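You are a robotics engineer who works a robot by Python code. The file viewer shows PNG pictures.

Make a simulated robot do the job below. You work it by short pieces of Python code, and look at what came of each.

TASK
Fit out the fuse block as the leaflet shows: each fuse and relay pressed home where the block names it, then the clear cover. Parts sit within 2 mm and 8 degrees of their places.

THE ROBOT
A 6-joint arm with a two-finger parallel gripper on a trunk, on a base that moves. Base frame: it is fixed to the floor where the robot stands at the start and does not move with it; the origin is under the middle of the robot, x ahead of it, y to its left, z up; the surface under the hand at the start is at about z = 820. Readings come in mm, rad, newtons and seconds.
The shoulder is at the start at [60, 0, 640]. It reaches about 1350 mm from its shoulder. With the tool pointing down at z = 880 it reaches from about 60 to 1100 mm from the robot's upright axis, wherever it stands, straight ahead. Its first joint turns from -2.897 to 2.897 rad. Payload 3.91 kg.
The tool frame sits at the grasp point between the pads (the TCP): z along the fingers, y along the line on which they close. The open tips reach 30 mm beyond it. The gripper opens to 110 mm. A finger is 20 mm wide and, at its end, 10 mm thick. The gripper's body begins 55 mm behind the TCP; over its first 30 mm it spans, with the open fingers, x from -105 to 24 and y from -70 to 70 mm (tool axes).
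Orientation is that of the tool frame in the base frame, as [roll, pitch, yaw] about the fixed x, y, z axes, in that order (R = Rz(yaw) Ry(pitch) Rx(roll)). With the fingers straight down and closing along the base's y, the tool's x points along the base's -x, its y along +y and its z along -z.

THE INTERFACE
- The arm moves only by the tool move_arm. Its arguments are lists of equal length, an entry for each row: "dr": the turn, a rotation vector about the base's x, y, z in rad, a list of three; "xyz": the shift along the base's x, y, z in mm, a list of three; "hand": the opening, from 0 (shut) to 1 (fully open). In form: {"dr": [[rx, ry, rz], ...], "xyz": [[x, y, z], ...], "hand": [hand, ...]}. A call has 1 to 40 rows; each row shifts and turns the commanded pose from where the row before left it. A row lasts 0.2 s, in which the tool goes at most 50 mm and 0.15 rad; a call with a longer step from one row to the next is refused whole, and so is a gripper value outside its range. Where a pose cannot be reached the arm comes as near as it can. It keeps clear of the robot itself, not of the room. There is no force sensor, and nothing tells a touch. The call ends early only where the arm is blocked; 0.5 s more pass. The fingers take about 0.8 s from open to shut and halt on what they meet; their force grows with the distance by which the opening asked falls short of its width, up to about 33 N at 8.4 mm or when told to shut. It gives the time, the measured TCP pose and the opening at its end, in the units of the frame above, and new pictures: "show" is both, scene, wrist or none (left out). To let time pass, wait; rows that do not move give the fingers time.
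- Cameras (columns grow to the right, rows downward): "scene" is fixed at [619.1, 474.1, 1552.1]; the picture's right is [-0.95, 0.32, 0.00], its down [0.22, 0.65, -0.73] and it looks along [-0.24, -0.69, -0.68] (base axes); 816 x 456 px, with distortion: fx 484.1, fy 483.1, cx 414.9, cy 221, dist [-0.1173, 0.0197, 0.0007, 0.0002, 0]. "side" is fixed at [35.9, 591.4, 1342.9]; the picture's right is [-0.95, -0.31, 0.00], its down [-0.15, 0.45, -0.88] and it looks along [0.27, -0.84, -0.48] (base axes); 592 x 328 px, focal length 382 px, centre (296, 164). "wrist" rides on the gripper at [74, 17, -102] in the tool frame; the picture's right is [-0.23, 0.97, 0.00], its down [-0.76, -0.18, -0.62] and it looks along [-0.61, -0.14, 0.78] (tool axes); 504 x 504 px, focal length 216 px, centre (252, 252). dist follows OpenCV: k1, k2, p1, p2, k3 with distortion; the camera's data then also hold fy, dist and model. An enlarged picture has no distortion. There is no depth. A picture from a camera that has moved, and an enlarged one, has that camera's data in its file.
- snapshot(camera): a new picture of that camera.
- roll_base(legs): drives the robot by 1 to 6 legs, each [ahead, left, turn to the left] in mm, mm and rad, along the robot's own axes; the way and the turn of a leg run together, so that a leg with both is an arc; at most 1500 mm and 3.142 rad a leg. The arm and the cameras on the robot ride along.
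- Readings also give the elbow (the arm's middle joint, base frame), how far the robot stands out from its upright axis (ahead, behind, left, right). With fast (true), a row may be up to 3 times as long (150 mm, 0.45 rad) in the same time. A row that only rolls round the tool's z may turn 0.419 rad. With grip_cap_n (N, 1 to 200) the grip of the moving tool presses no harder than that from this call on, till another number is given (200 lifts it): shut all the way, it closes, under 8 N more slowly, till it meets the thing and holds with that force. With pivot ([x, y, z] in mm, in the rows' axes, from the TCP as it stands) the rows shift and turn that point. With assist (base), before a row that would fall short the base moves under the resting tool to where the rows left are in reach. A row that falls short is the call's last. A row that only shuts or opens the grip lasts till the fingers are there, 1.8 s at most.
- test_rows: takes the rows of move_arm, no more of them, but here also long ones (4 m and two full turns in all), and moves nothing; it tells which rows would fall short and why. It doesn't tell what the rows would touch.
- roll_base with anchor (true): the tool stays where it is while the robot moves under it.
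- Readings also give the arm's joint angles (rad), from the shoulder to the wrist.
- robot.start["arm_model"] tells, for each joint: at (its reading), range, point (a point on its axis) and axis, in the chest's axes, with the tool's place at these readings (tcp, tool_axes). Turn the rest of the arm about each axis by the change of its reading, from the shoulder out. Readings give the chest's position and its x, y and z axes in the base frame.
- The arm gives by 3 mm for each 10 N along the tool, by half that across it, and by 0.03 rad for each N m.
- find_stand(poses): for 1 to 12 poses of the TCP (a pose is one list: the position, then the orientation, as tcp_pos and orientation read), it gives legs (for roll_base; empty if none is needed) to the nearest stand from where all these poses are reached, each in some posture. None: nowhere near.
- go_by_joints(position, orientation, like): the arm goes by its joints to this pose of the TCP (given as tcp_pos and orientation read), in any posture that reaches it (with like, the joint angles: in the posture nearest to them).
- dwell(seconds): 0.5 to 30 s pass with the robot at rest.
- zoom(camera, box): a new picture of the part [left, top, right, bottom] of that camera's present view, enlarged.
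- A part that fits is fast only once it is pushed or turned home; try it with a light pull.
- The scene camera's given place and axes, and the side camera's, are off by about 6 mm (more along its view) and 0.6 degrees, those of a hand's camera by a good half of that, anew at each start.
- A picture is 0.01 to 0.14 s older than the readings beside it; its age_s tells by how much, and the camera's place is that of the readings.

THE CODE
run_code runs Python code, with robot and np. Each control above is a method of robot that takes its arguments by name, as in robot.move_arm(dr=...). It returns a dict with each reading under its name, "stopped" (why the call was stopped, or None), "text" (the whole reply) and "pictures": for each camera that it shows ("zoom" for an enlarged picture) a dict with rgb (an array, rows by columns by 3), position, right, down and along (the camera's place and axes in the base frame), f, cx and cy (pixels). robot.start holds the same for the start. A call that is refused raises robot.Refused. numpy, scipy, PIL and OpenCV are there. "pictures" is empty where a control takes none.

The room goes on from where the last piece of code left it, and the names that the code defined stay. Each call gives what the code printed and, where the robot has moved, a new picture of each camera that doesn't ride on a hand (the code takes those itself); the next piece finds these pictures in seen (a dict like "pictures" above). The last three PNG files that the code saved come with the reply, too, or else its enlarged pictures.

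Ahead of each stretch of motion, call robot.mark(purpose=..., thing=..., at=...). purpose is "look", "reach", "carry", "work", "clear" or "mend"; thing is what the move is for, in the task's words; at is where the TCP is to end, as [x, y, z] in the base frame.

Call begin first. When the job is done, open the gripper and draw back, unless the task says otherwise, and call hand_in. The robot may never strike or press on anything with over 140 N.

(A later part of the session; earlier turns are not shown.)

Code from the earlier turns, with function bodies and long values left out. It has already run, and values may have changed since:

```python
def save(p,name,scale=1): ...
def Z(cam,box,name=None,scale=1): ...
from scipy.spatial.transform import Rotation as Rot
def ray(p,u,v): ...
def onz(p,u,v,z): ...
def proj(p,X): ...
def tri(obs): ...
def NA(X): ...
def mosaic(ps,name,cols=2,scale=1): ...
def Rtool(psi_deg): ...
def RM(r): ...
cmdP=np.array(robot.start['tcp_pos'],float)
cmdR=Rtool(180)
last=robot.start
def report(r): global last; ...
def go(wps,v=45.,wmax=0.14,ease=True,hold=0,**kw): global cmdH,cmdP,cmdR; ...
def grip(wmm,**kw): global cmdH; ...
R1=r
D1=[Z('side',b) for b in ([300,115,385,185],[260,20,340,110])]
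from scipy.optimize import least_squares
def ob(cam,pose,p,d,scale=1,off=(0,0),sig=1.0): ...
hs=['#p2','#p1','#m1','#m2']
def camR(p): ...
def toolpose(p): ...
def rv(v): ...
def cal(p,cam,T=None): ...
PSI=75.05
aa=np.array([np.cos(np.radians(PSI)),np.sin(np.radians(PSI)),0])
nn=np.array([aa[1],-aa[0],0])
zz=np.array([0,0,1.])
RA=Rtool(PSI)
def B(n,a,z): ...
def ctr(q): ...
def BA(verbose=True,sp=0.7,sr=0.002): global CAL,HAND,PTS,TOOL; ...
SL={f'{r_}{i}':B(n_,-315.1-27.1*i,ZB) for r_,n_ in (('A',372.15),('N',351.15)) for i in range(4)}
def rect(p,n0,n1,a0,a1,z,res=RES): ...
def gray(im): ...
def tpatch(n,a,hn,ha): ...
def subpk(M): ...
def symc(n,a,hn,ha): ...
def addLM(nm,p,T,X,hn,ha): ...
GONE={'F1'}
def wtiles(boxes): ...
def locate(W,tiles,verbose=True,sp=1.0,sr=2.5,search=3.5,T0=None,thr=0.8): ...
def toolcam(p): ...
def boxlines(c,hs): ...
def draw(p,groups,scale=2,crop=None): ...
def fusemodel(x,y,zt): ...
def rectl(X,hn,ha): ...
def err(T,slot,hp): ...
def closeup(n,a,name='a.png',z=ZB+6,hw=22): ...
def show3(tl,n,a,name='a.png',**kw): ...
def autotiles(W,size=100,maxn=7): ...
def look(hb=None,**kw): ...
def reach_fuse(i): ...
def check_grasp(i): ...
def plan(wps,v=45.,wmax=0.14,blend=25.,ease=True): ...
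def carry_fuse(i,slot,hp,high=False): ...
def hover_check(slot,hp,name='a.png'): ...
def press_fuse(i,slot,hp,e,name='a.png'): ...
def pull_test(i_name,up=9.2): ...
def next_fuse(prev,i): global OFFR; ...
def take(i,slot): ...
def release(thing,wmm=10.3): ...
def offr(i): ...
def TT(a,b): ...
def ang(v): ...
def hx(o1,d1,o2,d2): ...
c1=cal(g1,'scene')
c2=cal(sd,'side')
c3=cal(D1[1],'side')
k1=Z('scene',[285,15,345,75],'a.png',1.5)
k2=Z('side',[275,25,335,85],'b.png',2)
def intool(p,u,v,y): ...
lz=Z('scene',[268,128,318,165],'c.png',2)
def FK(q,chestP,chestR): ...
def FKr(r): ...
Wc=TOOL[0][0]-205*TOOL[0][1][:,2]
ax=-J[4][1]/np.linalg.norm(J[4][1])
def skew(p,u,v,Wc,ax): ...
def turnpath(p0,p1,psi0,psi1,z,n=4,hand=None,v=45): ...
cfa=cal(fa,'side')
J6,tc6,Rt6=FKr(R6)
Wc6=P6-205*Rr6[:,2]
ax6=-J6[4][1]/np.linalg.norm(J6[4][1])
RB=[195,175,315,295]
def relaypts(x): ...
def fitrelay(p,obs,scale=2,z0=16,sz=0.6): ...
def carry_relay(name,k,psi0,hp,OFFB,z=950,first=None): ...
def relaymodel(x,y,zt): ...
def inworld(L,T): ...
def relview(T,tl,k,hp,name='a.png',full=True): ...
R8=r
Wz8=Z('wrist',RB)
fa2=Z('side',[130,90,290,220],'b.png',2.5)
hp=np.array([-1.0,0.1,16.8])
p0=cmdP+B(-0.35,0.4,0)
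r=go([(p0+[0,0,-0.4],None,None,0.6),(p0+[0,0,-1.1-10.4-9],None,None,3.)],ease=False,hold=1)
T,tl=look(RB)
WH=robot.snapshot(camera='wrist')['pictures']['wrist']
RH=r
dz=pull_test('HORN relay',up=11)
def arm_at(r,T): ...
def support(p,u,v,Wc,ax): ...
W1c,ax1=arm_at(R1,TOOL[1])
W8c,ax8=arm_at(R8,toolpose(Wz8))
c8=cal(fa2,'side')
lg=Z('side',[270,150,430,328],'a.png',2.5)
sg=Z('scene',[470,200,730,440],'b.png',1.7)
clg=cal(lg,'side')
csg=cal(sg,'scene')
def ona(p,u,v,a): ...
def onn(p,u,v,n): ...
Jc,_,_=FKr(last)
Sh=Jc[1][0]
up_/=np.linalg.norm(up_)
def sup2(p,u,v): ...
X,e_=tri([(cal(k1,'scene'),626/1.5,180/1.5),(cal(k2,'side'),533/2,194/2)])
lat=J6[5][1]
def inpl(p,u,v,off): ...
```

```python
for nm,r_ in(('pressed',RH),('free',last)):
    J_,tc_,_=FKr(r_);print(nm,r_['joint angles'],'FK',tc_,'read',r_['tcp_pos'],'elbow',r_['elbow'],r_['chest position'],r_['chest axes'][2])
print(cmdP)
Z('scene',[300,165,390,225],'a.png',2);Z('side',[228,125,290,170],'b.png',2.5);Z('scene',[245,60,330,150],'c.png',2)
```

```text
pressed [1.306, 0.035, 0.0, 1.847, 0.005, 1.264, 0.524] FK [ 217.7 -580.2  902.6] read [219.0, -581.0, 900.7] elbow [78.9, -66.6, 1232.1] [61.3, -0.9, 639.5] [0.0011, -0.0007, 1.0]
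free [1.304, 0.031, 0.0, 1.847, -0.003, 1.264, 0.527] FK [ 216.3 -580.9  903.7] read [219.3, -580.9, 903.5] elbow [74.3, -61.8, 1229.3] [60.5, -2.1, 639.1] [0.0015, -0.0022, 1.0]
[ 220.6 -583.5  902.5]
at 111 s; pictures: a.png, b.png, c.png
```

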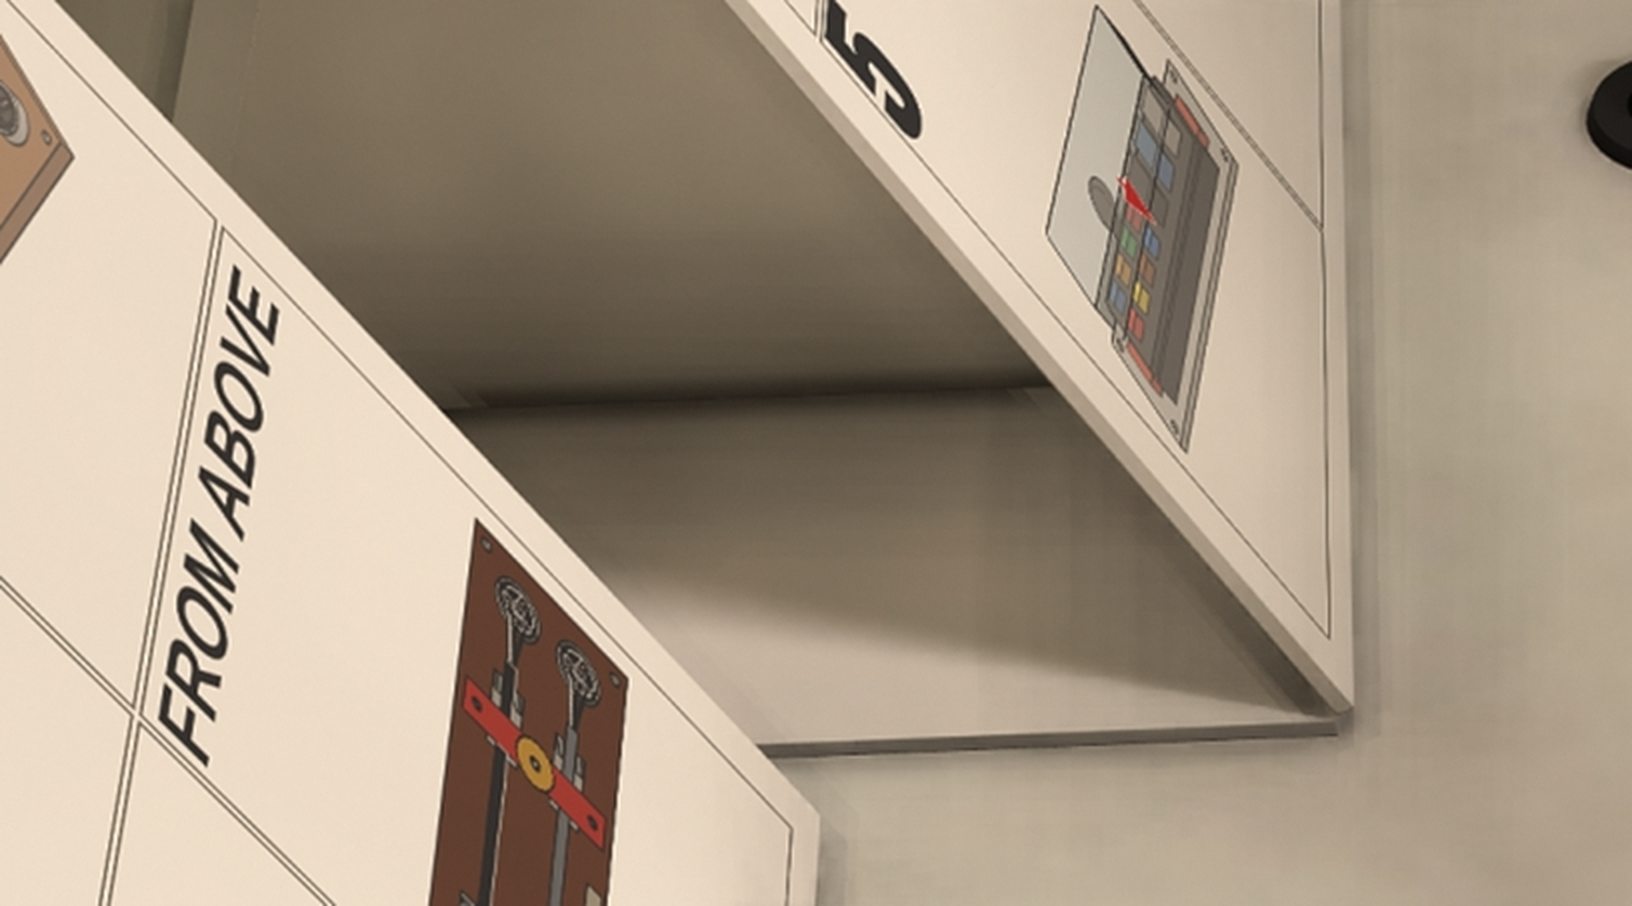

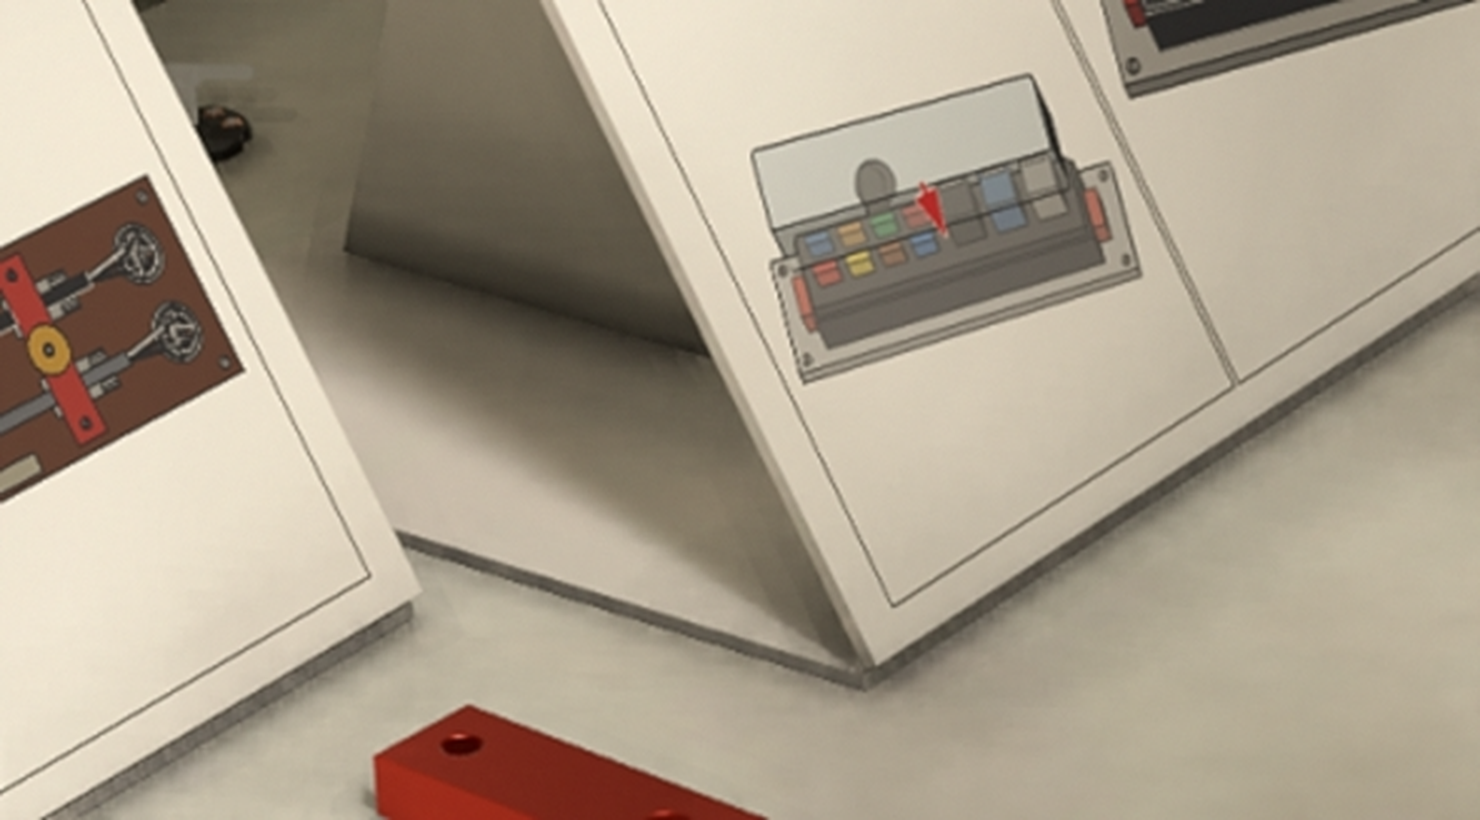

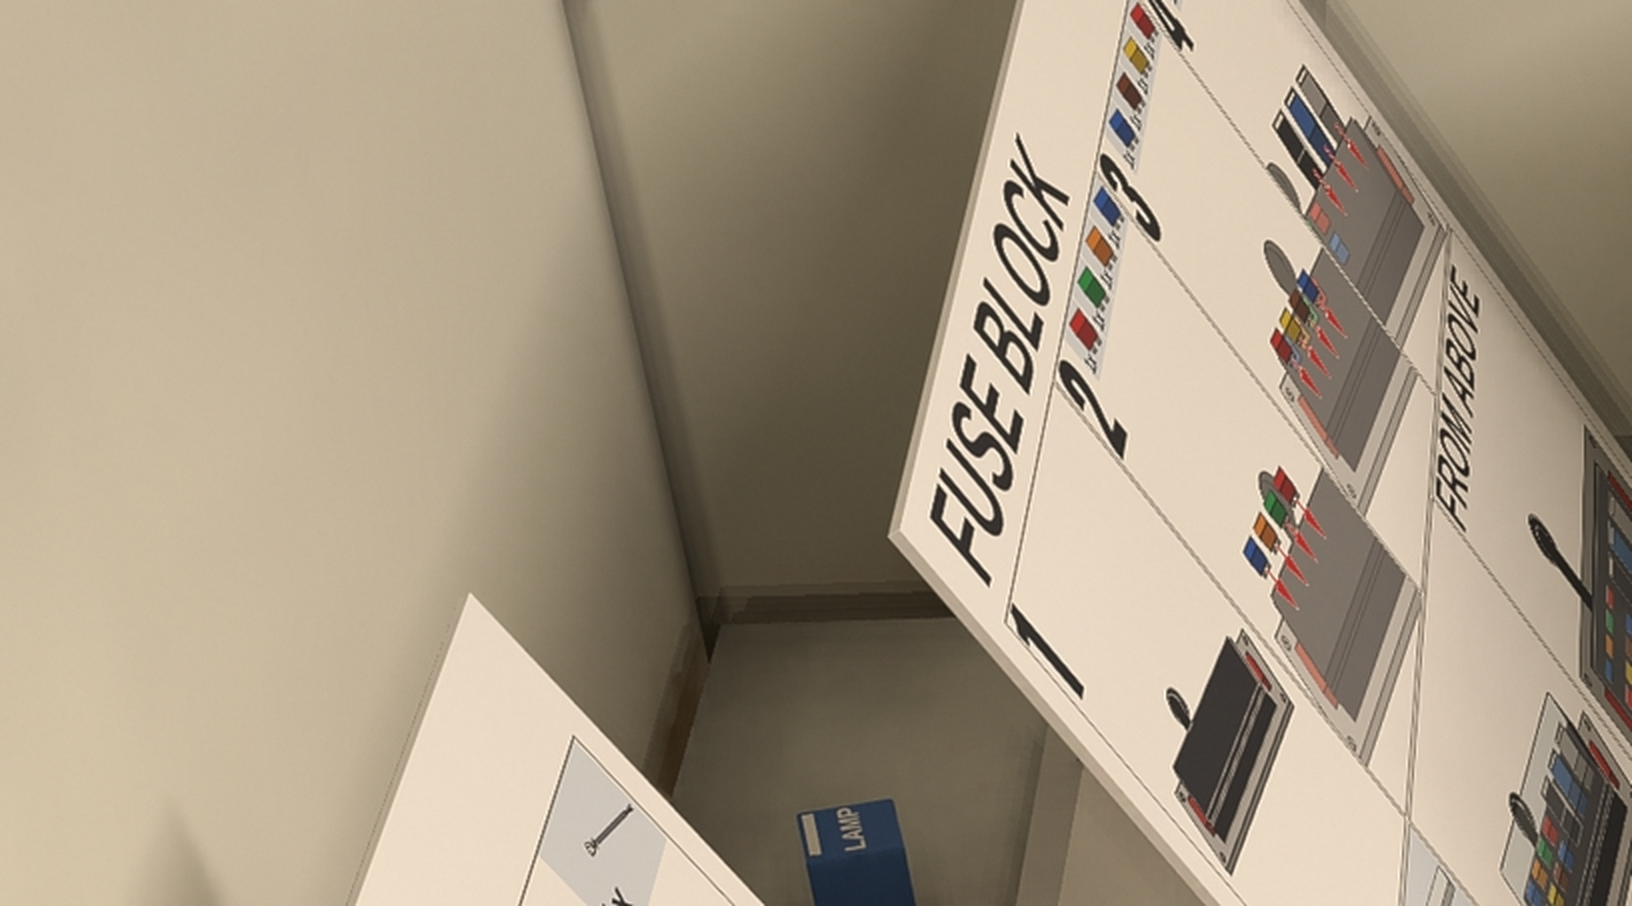

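```python
robot.mark(purpose='reach',thing='LAMP relay',at=B(727,-463,882).tolist())
p0=cmdP.copy()
r=go([(p0+[0,0,22],None,None,16),(p0+B(8,3,55),None,None,30),(B(500,-465,1120),None,None,45)])
Pb=np.array(r['tcp_pos']);print(r['joint angles'],r['robot x, y, heading'])
c0=np.array([1.2,0.2,0]);ct=B(96,-311,0);d=ct-c0;hd=np.arctan2(d[1],d[0]);print(hd,np.linalg.norm(d),NA(ct+60*d/np.linalg.norm(d)))
r=robot.roll_base(legs=[[0,0,float(hd-0.001)],[float(np.linalg.norm(d)),0,0]],anchor=True)
print(r['text']);print('chest',NA(r['chest position']),'tcp',NA(r['tcp_pos']),'before',NA(Pb))
Wq=robot.snapshot(camera='wrist')['pictures']['wrist'];save(Wq,'a.png',2)
```

```text
t 113.4 tcp [363.9, -575.3, 1120.2] err [0.8 2.9 0.2] rot mrad [-2.   4.2  2.1] w 37.7 
[1.084, 0.106, 0.0, 1.36, -0.003, 1.674, 0.745] [1.2, 0.2, 0.001]
-1.536026579744907 325.63557474334726 [ 113.5 -368.4    0. ]
time_s: 132.9
tcp_pos: [364.7, -579.2, 1120.5]
orientation: [3.141, -0.002, 1.306]
width: 37.7
joint angles: [-1.056, -0.311, 0.0, 1.766, -0.002, 1.682, 1.344]
elbow: [-111.4, -321.0, 1216.3]
robot x, y, heading: [5.5, -325.7, -1.553]
stands out: [374.0, 305.0, 411.0, 305.0]
chest position: [10.5, -388.2, 639.1]
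chest axes: [[0.0235, -0.9997, -0.0015], [0.9997, 0.0235, -0.0005], [0.0005, -0.0015, 1.0]]
chest [ 110.3 -372.4  639.1] tcp [ 501.8 -465.5 1120.5] before [ 500.  -461.9 1120.2]
at 133 s; pictures: scene, side, a.png
```

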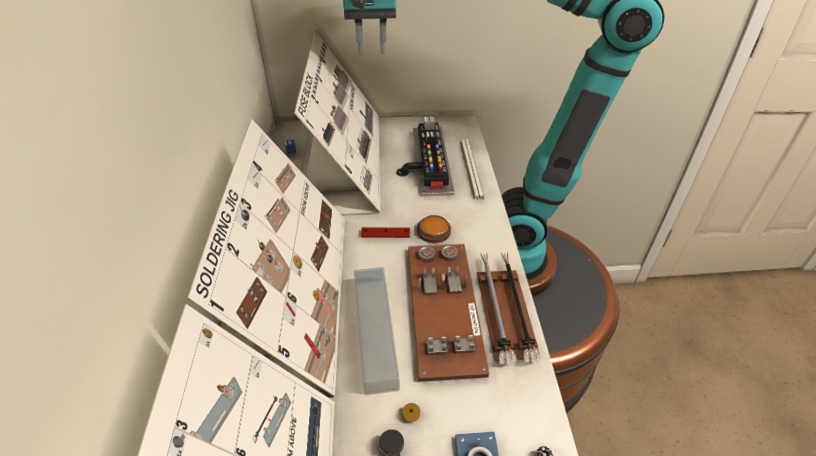

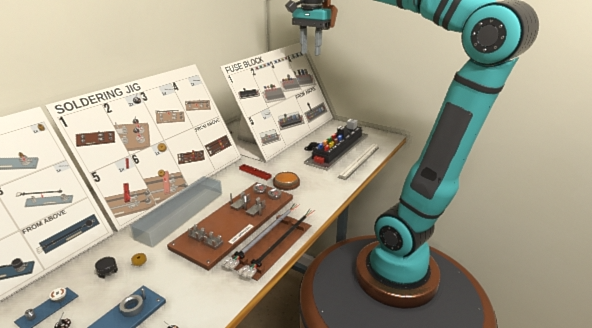

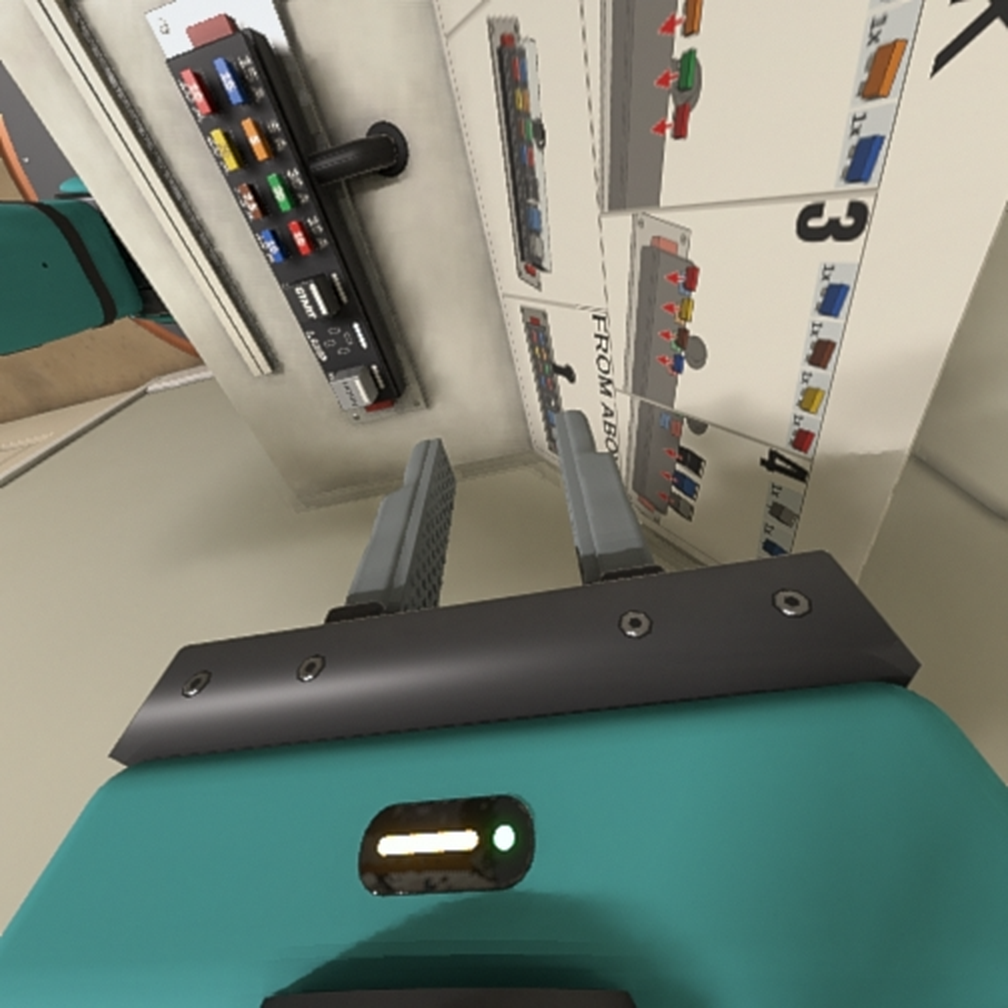

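```python
last=r
GONE|={'Sn','Sf','Sr','Ss','Hn','Hf','Hr','Hs'}|{f'{x}s{i}' for x in 'AN' for i in range(4)}
cmdP=cmdP+(np.array(r['tcp_pos'])-Pb);cmdR=rv([0,0,-0.006])@cmdR
Tq,tl=look(search=6,thr=0.75,sp=2)
Wzq=[Z('wrist',b) for b in ([400,180,504,284],[240,190,340,290],[230,100,330,200])]
r=go([(B(590,-464,1136),None,None,35),(B(722,-463,1136),RA,None,30)],hold=1);R10=r;print(r['joint angles'])
W10=robot.snapshot(camera='wrist')['pictures']['wrist'];save(W10,'a.png',2);print(NA(toolpose(W10)[0]))
```

```text
loc: 27 marks ['Al0', 'Al1', 'Al2', 'Al3', 'Hb', 'Lb', 'Lf', 'Ll', 'Ln', 'Lr', 'Ls', 'Nl0', 'Nl3', 'Sb'] rms 1.50 d [ 0.7  0.1  0.1 -0.7 -3.3  2. ] sd [0.84, 0.56, 0.44, 1.81, 3.05, 0.85]
  tool [500.95, -465.2, 1121.68] rot [-0.2 -4.  -2.5] true-cmd [-0.8  3.4  1.4]
t 135.2 tcp [578.0, -627.7, 1137.5] err [-0.1  5.9  1.5] rot mrad [ 0.6 -1.8  2.1] w 37.7 
[-1.148, 0.054, 0.0, 1.391, -0.002, 1.693, 1.429]
[ 721.3 -457.9 1136.5]
at 135 s; pictures: scene, side, a.png
```

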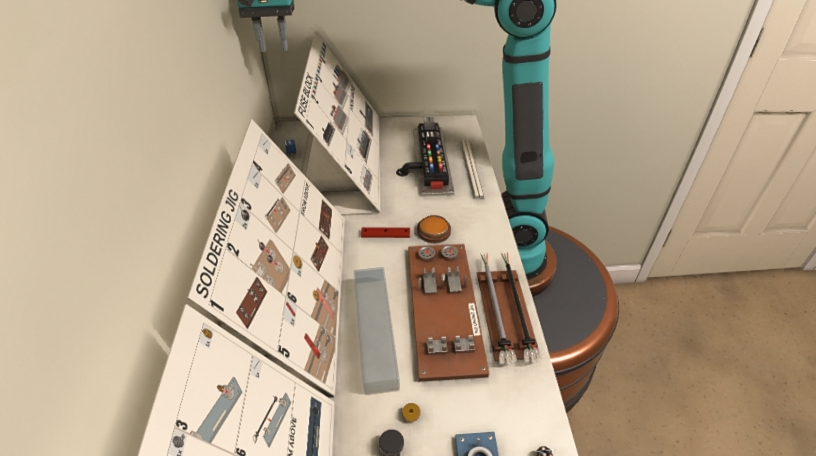

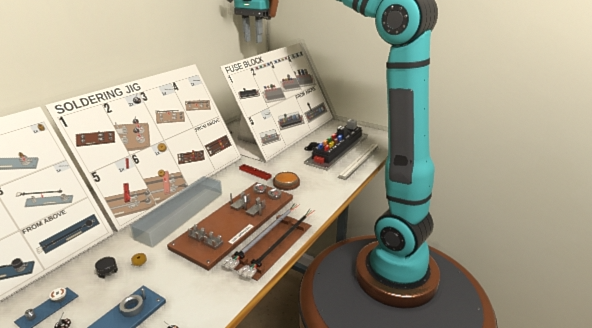

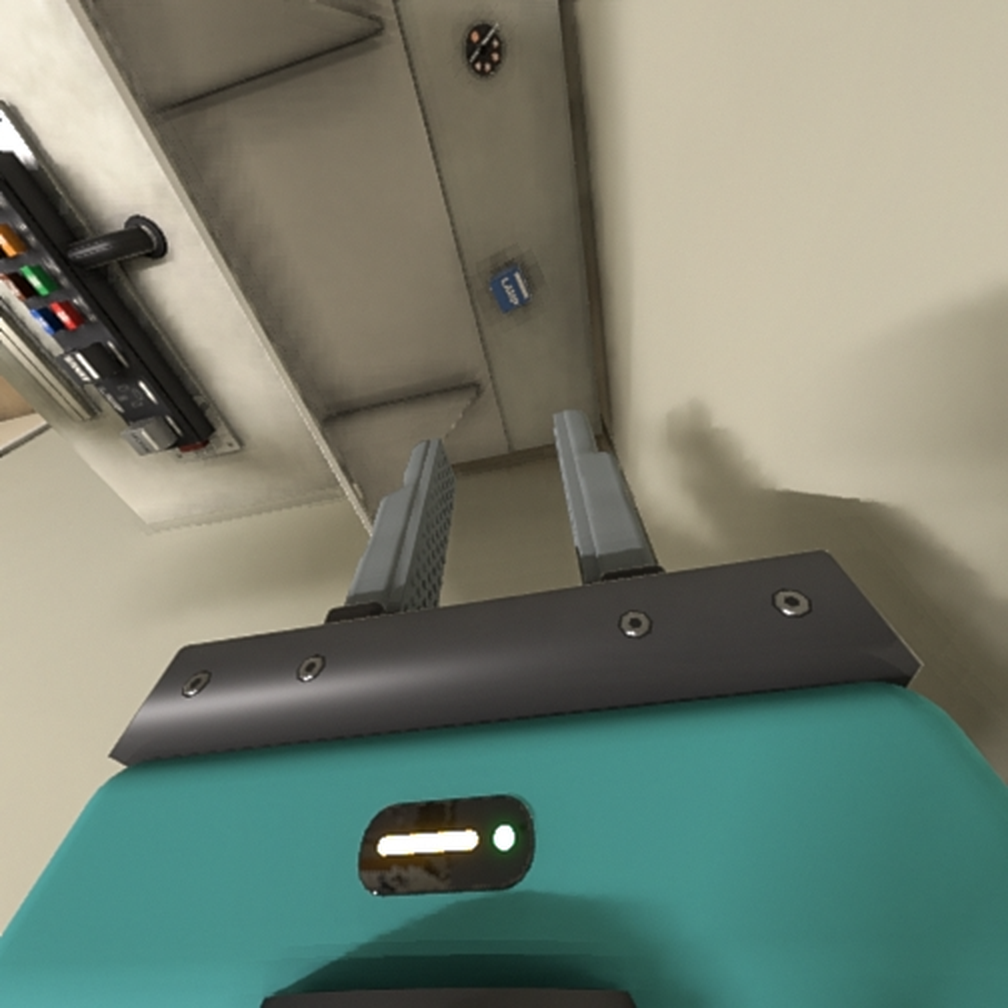

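```python
Wz10=[Z('wrist',b) for b in ([213,102,297,186],[262,170,346,254],[255,0,339,84],[120,170,204,254],[20,0,130,110],[160,0,270,110])]
mosaic(Wz10,'a.png',3,1.1)
T10=locate(W10,wtiles([[0,90,100,190],[20,150,130,260]]),search=6,thr=0.7,sp=1.0)
s10=Z('scene',[230,0,330,60],'b.png',2);d10=Z('side',[222,0,292,55],'c.png',2)
```

```text
a.png tile 504 504
loc: 22 marks ['Al1', 'Al2', 'Al3', 'Hb', 'Lb', 'Lf', 'Ll', 'Ln', 'Lr', 'Ls', 'Sb'] rms 1.94 d [ 0.8  0.4  0.8  0.2 -1.1  0.3] sd [0.58, 0.7, 0.7, 1.31, 1.85, 1.16]
  tool [721.96, -457.31, 1137.32] rot [ 0.9 -0.5  4. ] true-cmd [-0.   5.7  1.3]
at 135 s; pictures: a.png, b.png, c.png
```

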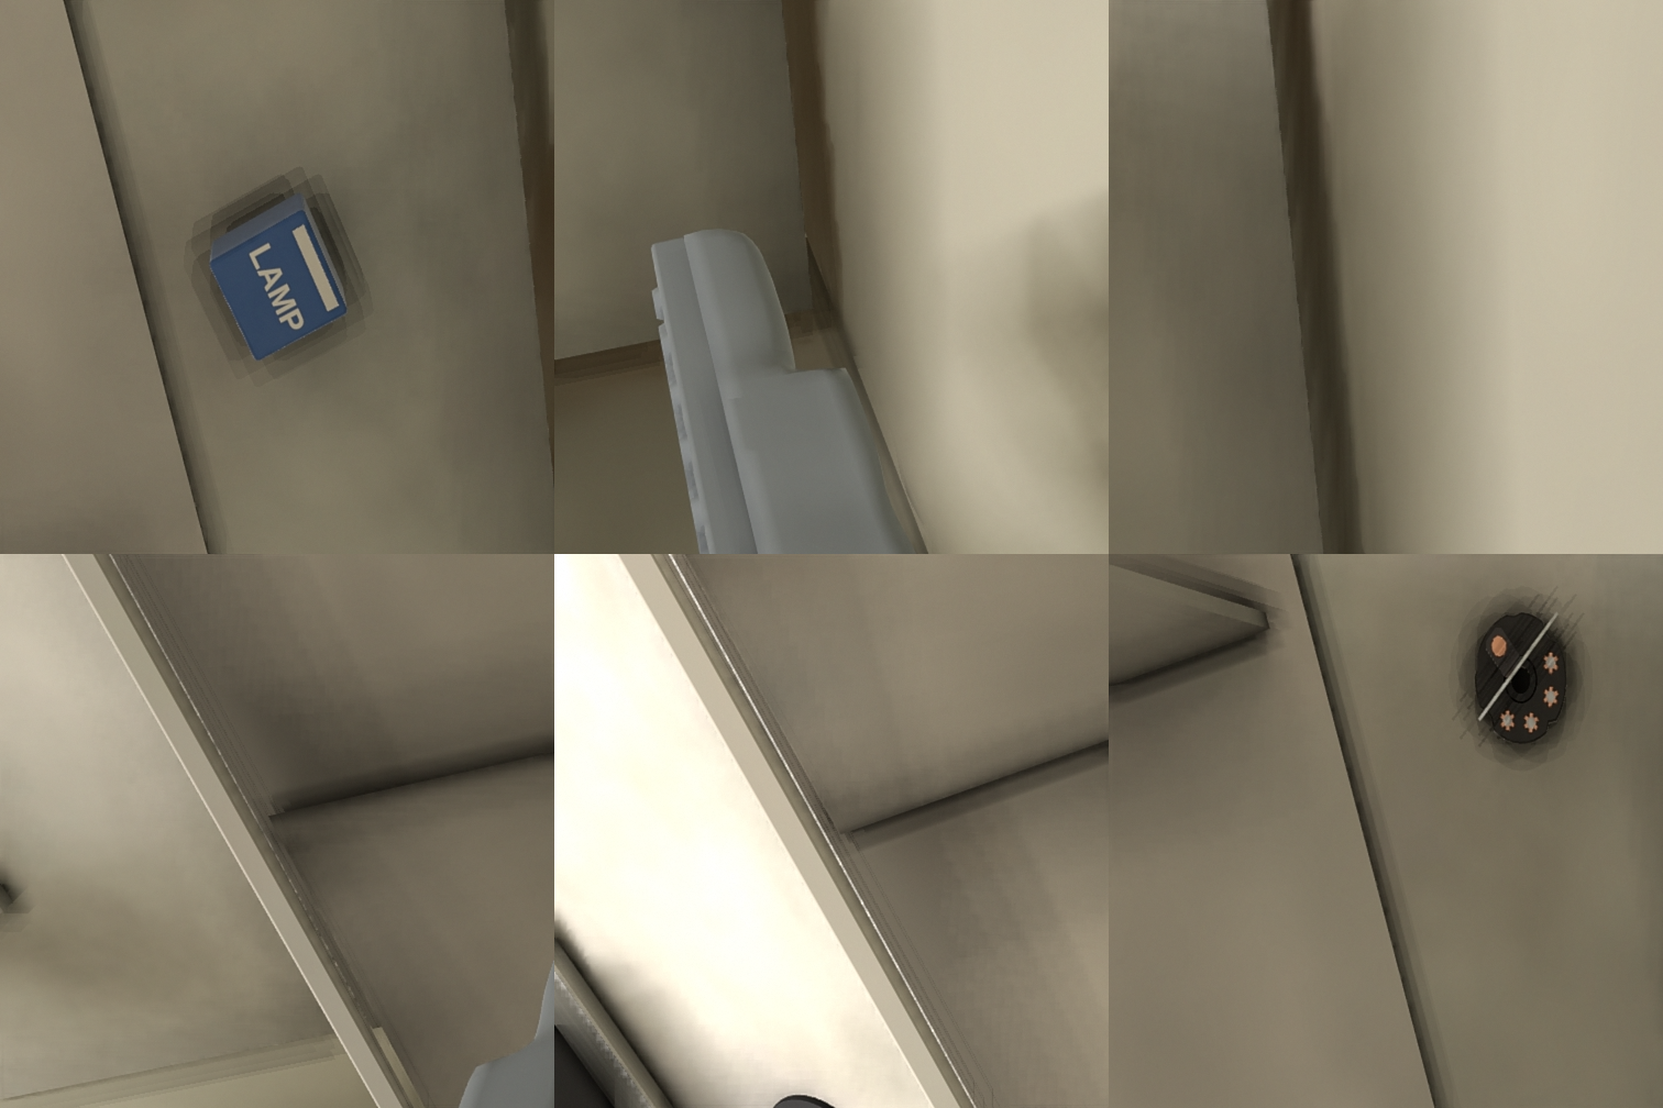

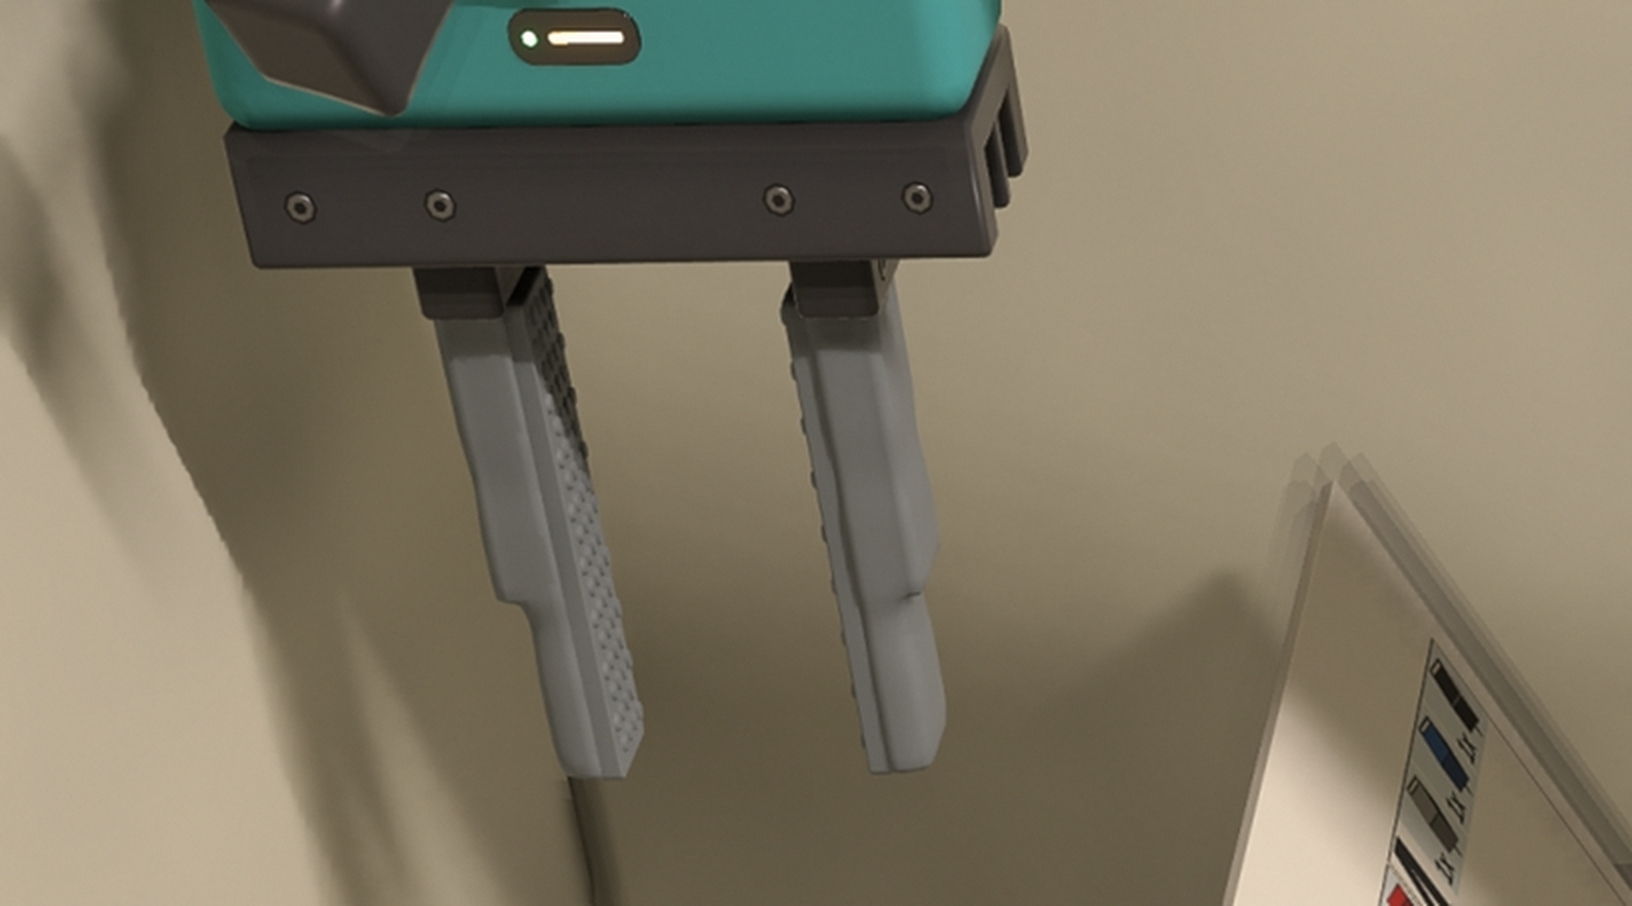

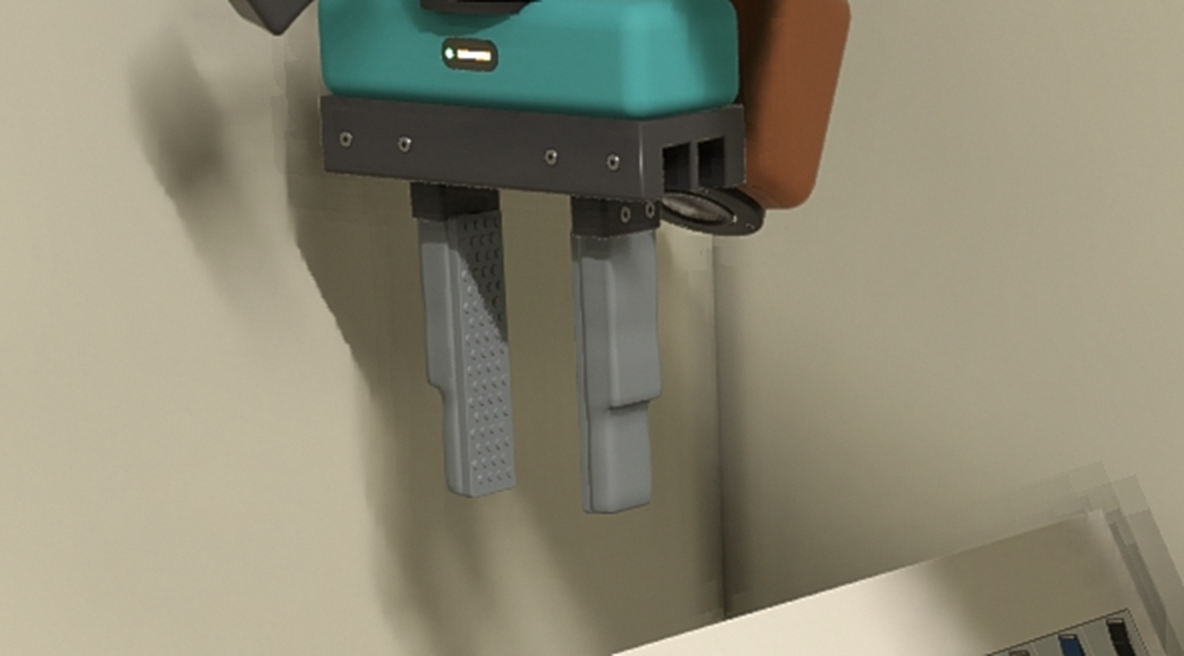

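```python
def handfit(obs,T0,sp=1.5,sr=2.5):
    """tool pose from the four screws seen in the fixed cameras"""
    xs,y1,y2,zs=HAND[:4];Hp=dict(zip(hs,[[xs,y2,zs],[xs,y1,zs],[xs,-y1,zs],[xs,-y2,zs]]))
    def pose(x): return T0[0]+x[:3],rv(x[3:]/1000)@T0[1]
    def res(x):
        P,R=pose(x);o=[]
        for p,k,uv in obs: o+=list((proj(p,P+R@Hp[k])[0]-uv)/0.7)
        return np.concatenate([o,x[:3]/sp,x[3:]/sr])
    s=least_squares(res,np.zeros(6));print('handfit',s.x,np.round(s.fun[:-6],1));return pose(s.x)
o_=[(cal(s10,'scene'),k,np.array(uv)/2) for k,uv in zip(hs,[(300,208),(440,205),(779,200),(917,197)])]+[(cal(d10,'side'),k,np.array(uv)/2) for k,uv in zip(hs,[(346,138),(404,144),(551,157),(613,162)])]
T10b=handfit(o_,T10);print(NA(T10b[0]))
for Tx in(T10,T10b):
    c=[cal(p,'wrist',Tx) for p in Wz10];S_=1.1
    q=[onz(c[0],u/S_,v/S_,855.6) for u,v in((303,225),(339,305),(327,311),(292,231))];print('stripe',NA(np.mean(q,0)),ang(q[0]-q[1]+q[3]-q[2])-PSI)
    q=[onz(c[0],u/S_,v/S_,855) for u,v in((305,208),(348,313),(258,361),(210,262))];print('relay',NA(np.mean(q,0)),ang(q[0]-q[1]+q[3]-q[2])-PSI,[round(np.linalg.norm(q[i]-q[i-1]),1) for i in range(4)])
    print('table back',NA(onz(c[0],505/S_,0,820)),NA(onz(c[2],(1268-1109)/S_,0,820)),NA(onz(c[1],(812-554)/S_,310/S_,820)),'plate',NA(onz(c[0],65/S_,0,824)))
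    for u,v in((808,238),(928,553)):
        o,d=ray(c[1],(u-554)/S_,v/S_);print('corner',NA(hx(o,d,*ray(c2,707/2,40/2))),NA(o+d*(-647-o@aa)/(d@aa)))
    for i,u,v in((3,63,0),(3,380,553),(4,620-554,0),(4,935-554,553)): print('edge front',onn(c[i],u/S_,v/S_,646.5),end=' ')
    for i,u,v in((3,95,0),(3,400,553),(4,652-554,0),(4,962-554,553)): print('edge back',NA(onz(c[i],u/S_,v/S_,1082.3)),end=' ')
    print()
mosaic(Wzq,'a.png',3,1.1)
clz=cal(lz,'scene');q=[onz(clz,u/2,v/2,855.6) for u,v in((619,323),(646,320),(668,419),(640,423))];print('scene stripe',NA(np.mean(q,0)))
X,e_=tri([(clz,643/2,371/2),(cal(Wz10[0],'wrist',T10b),315.5/1.1,268.5/1.1)]);print(NA(X),e_)
```

```text
handfit [-0.4 -1.  -0.1 -0.2 -1.3 -0.5] [ 0.4 -0.4  0.2 -0.  -0.2 -0.7  0.2 -0.3 -0.9  1.2 -0.3  0.5 -0.2  0.1 -0.1  0.3]
[ 721.8 -458.4 1137.2]
stripe [ 736.7 -459.2  855.6] 14.290106025200018
relay [ 727.4 -461.5  855. ] 13.583964546626632 [np.float64(25.8), np.float64(25.9), np.float64(25.1), np.float64(25.7)]
table back [ 792.7 -418.8  820. ] [ 792.3 -307.9  820. ] [ 793.1 -631.4  820. ] plate [ 689.5 -395.   824. ]
corner [ 805.9 -654.6  727.4] [ 804.1 -647.   741.6]
corner [ 805.2 -653.8  924.8] [ 803.6 -647.   932.6]
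edge front [ 646.5 -408.2 1085.8] edge front [ 646.5 -485.4 1085.1] edge front [ 646.5 -327.7 1085.7] edge front [ 646.5 -372.2 1085.5] edge back [ 647.7 -409.6 1082.3] edge back [ 647.5 -488.  1082.3] edge back [ 647.4 -327.2 1082.3] edge back [ 647.7 -372.7 1082.3] 
stripe [ 736.9 -460.3  855.6] 14.262216125832353
relay [ 727.6 -462.6  855. ] 13.555908995353278 [np.float64(25.8), np.float64(25.8), np.float64(25.1), np.float64(25.7)]
table back [ 793.  -419.9  820. ] [ 792.6 -309.   820. ] [ 793.2 -632.4  820. ] plate [ 689.8 -396.   824. ]
corner [ 805.9 -654.7  729.3] [ 804.1 -647.   743.5]
corner [ 804.9 -653.3  926.6] [ 803.4 -647.   933.8]
edge front [ 646.5 -409.3 1085.7] edge front [ 646.5 -486.4 1085. ] edge front [ 646.5 -328.8 1085.6] edge front [ 646.5 -373.2 1085.4] edge back [ 647.8 -410.6 1082.3] edge back [ 647.6 -488.9 1082.3] edge back [ 647.5 -328.4 1082.3] edge back [ 647.8 -373.8 1082.3] 
a.png tile 504 504
scene stripe [ 736.9 -461.   855.6]
[ 736.8 -460.2  856.1] [0.1 0.1]
at 135 s; pictures: a.png
```

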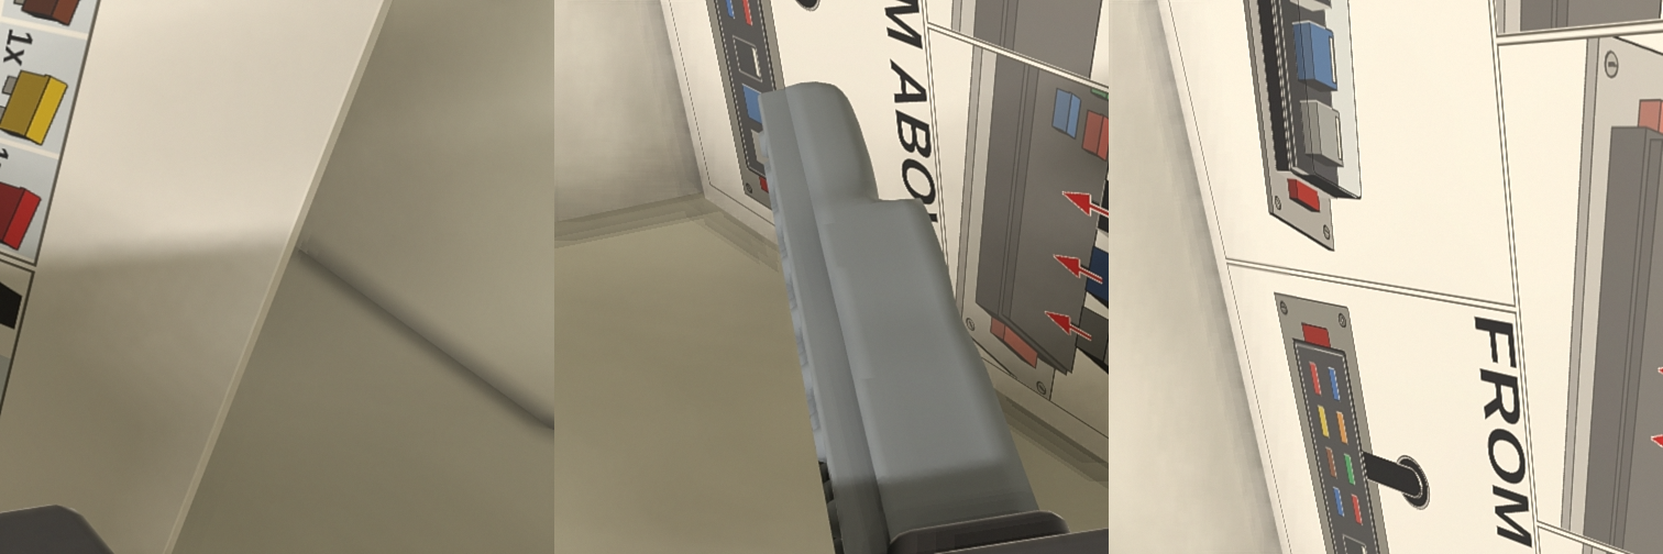

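```python
o,d=ray(cal(Wzq[0],'wrist',Tq),430/1.1,341/1.1);o2,d2=ray(cal(Wz10[1],'wrist',T10b),(928-554)/1.1,553/1.1);print('corner',NA(hx(o,d,o2,d2)))
# leaflet's top edge from two wrist poses
def na2(o,d): return np.array([o@nn,o[2]]),np.array([d@nn,d[2]])
for uvq in((379,0),(165,553)):
    A_,u_=na2(*ray(cal(Wzq[0],'wrist',Tq),uvq[0]/1.1,uvq[1]/1.1));B_,v_=na2(*ray(cal(Wz10[3],'wrist',T10b),220/1.1,275/1.1))
    t=np.linalg.solve(np.stack([u_,-v_],1),B_-A_);print('edge',A_+t[0]*u_)
LAMP=B(727.5,-462.5,855.8)
def gap_pose(n,a,zt,alpha,psi=9):
    R=rv(aa*np.radians(alpha))@Rtool(PSI+psi);return B(n,a,zt)-30*R[:,2],R
P_,R_=gap_pose(727.5,-462.5,881,5);print(NA(P_),NA(P_-205*R_[:,2]))
OFFG=B(-0.2,4.7,1.2)
Pm,Rm=gap_pose(724,-462.5,1075,1.5);Pn,Rn=gap_pose(725,-462.5,945,2.5)
wps=[(Pm-OFFG,Rm,None,22),(Pn-OFFG,Rn,None,28),(P_-OFFG,R_,None,14)]
rows,_=plan(wps);print(robot.test_rows(**rows)['text'])
```

```text
corner [ 803.3 -646.4  968.9]
edge [ 646.4 1085.4]
edge [ 646.8 1086. ]
[ 730.1 -462.5  910.9] [ 748.  -462.5 1115.1]
every row is in reach
at 135 s; pictures: scene, side
```

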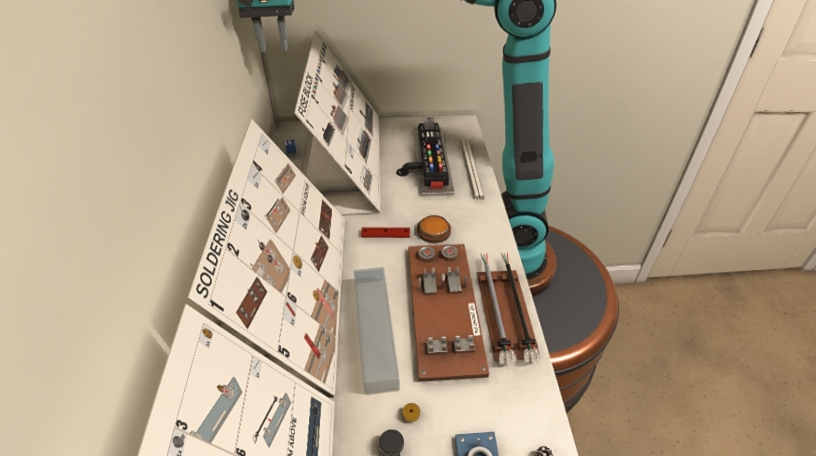

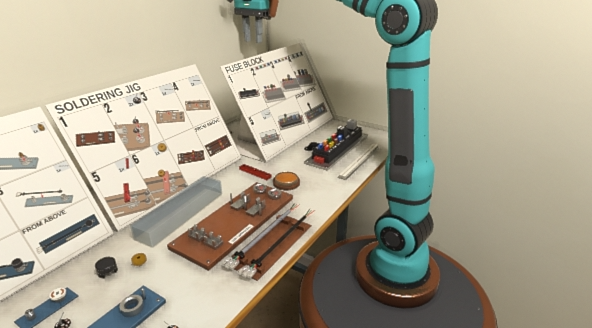

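```python
r=go(wps,hold=1);R11=r;print(r['joint angles'],NA(r['chest position']))
W11=robot.snapshot(camera='wrist')['pictures']['wrist'];Tn=toolpose(W11);print(NA(Tn[0]),Rot.from_matrix(Tn[1]@cmdR.T).as_rotvec()*1000)
Wz11=Z('wrist',[200,160,310,270]);mosaic([W11,Wz11],'a.png',2,1.7)
s11=Z('scene',[235,20,335,110],'b.png',2);d11=Z('side',[232,18,302,68],'c.png',2.5)
```

```text
t 138.8 tcp [583.5, -635.9, 907.8] err [-1.6  3.9 -1.9] rot mrad [ 2.  -3.8  0.6] w 37.7 
[-1.143, 0.096, 0.0, 1.765, -0.01, 1.363, 1.271] [ 110.4 -371.6  639.4]
[ 728.1 -464.9  908.9] [ 5.4 -1.7  0.2]
a.png tile 504 504
at 139 s; pictures: scene, side, a.png, b.png, c.png
```

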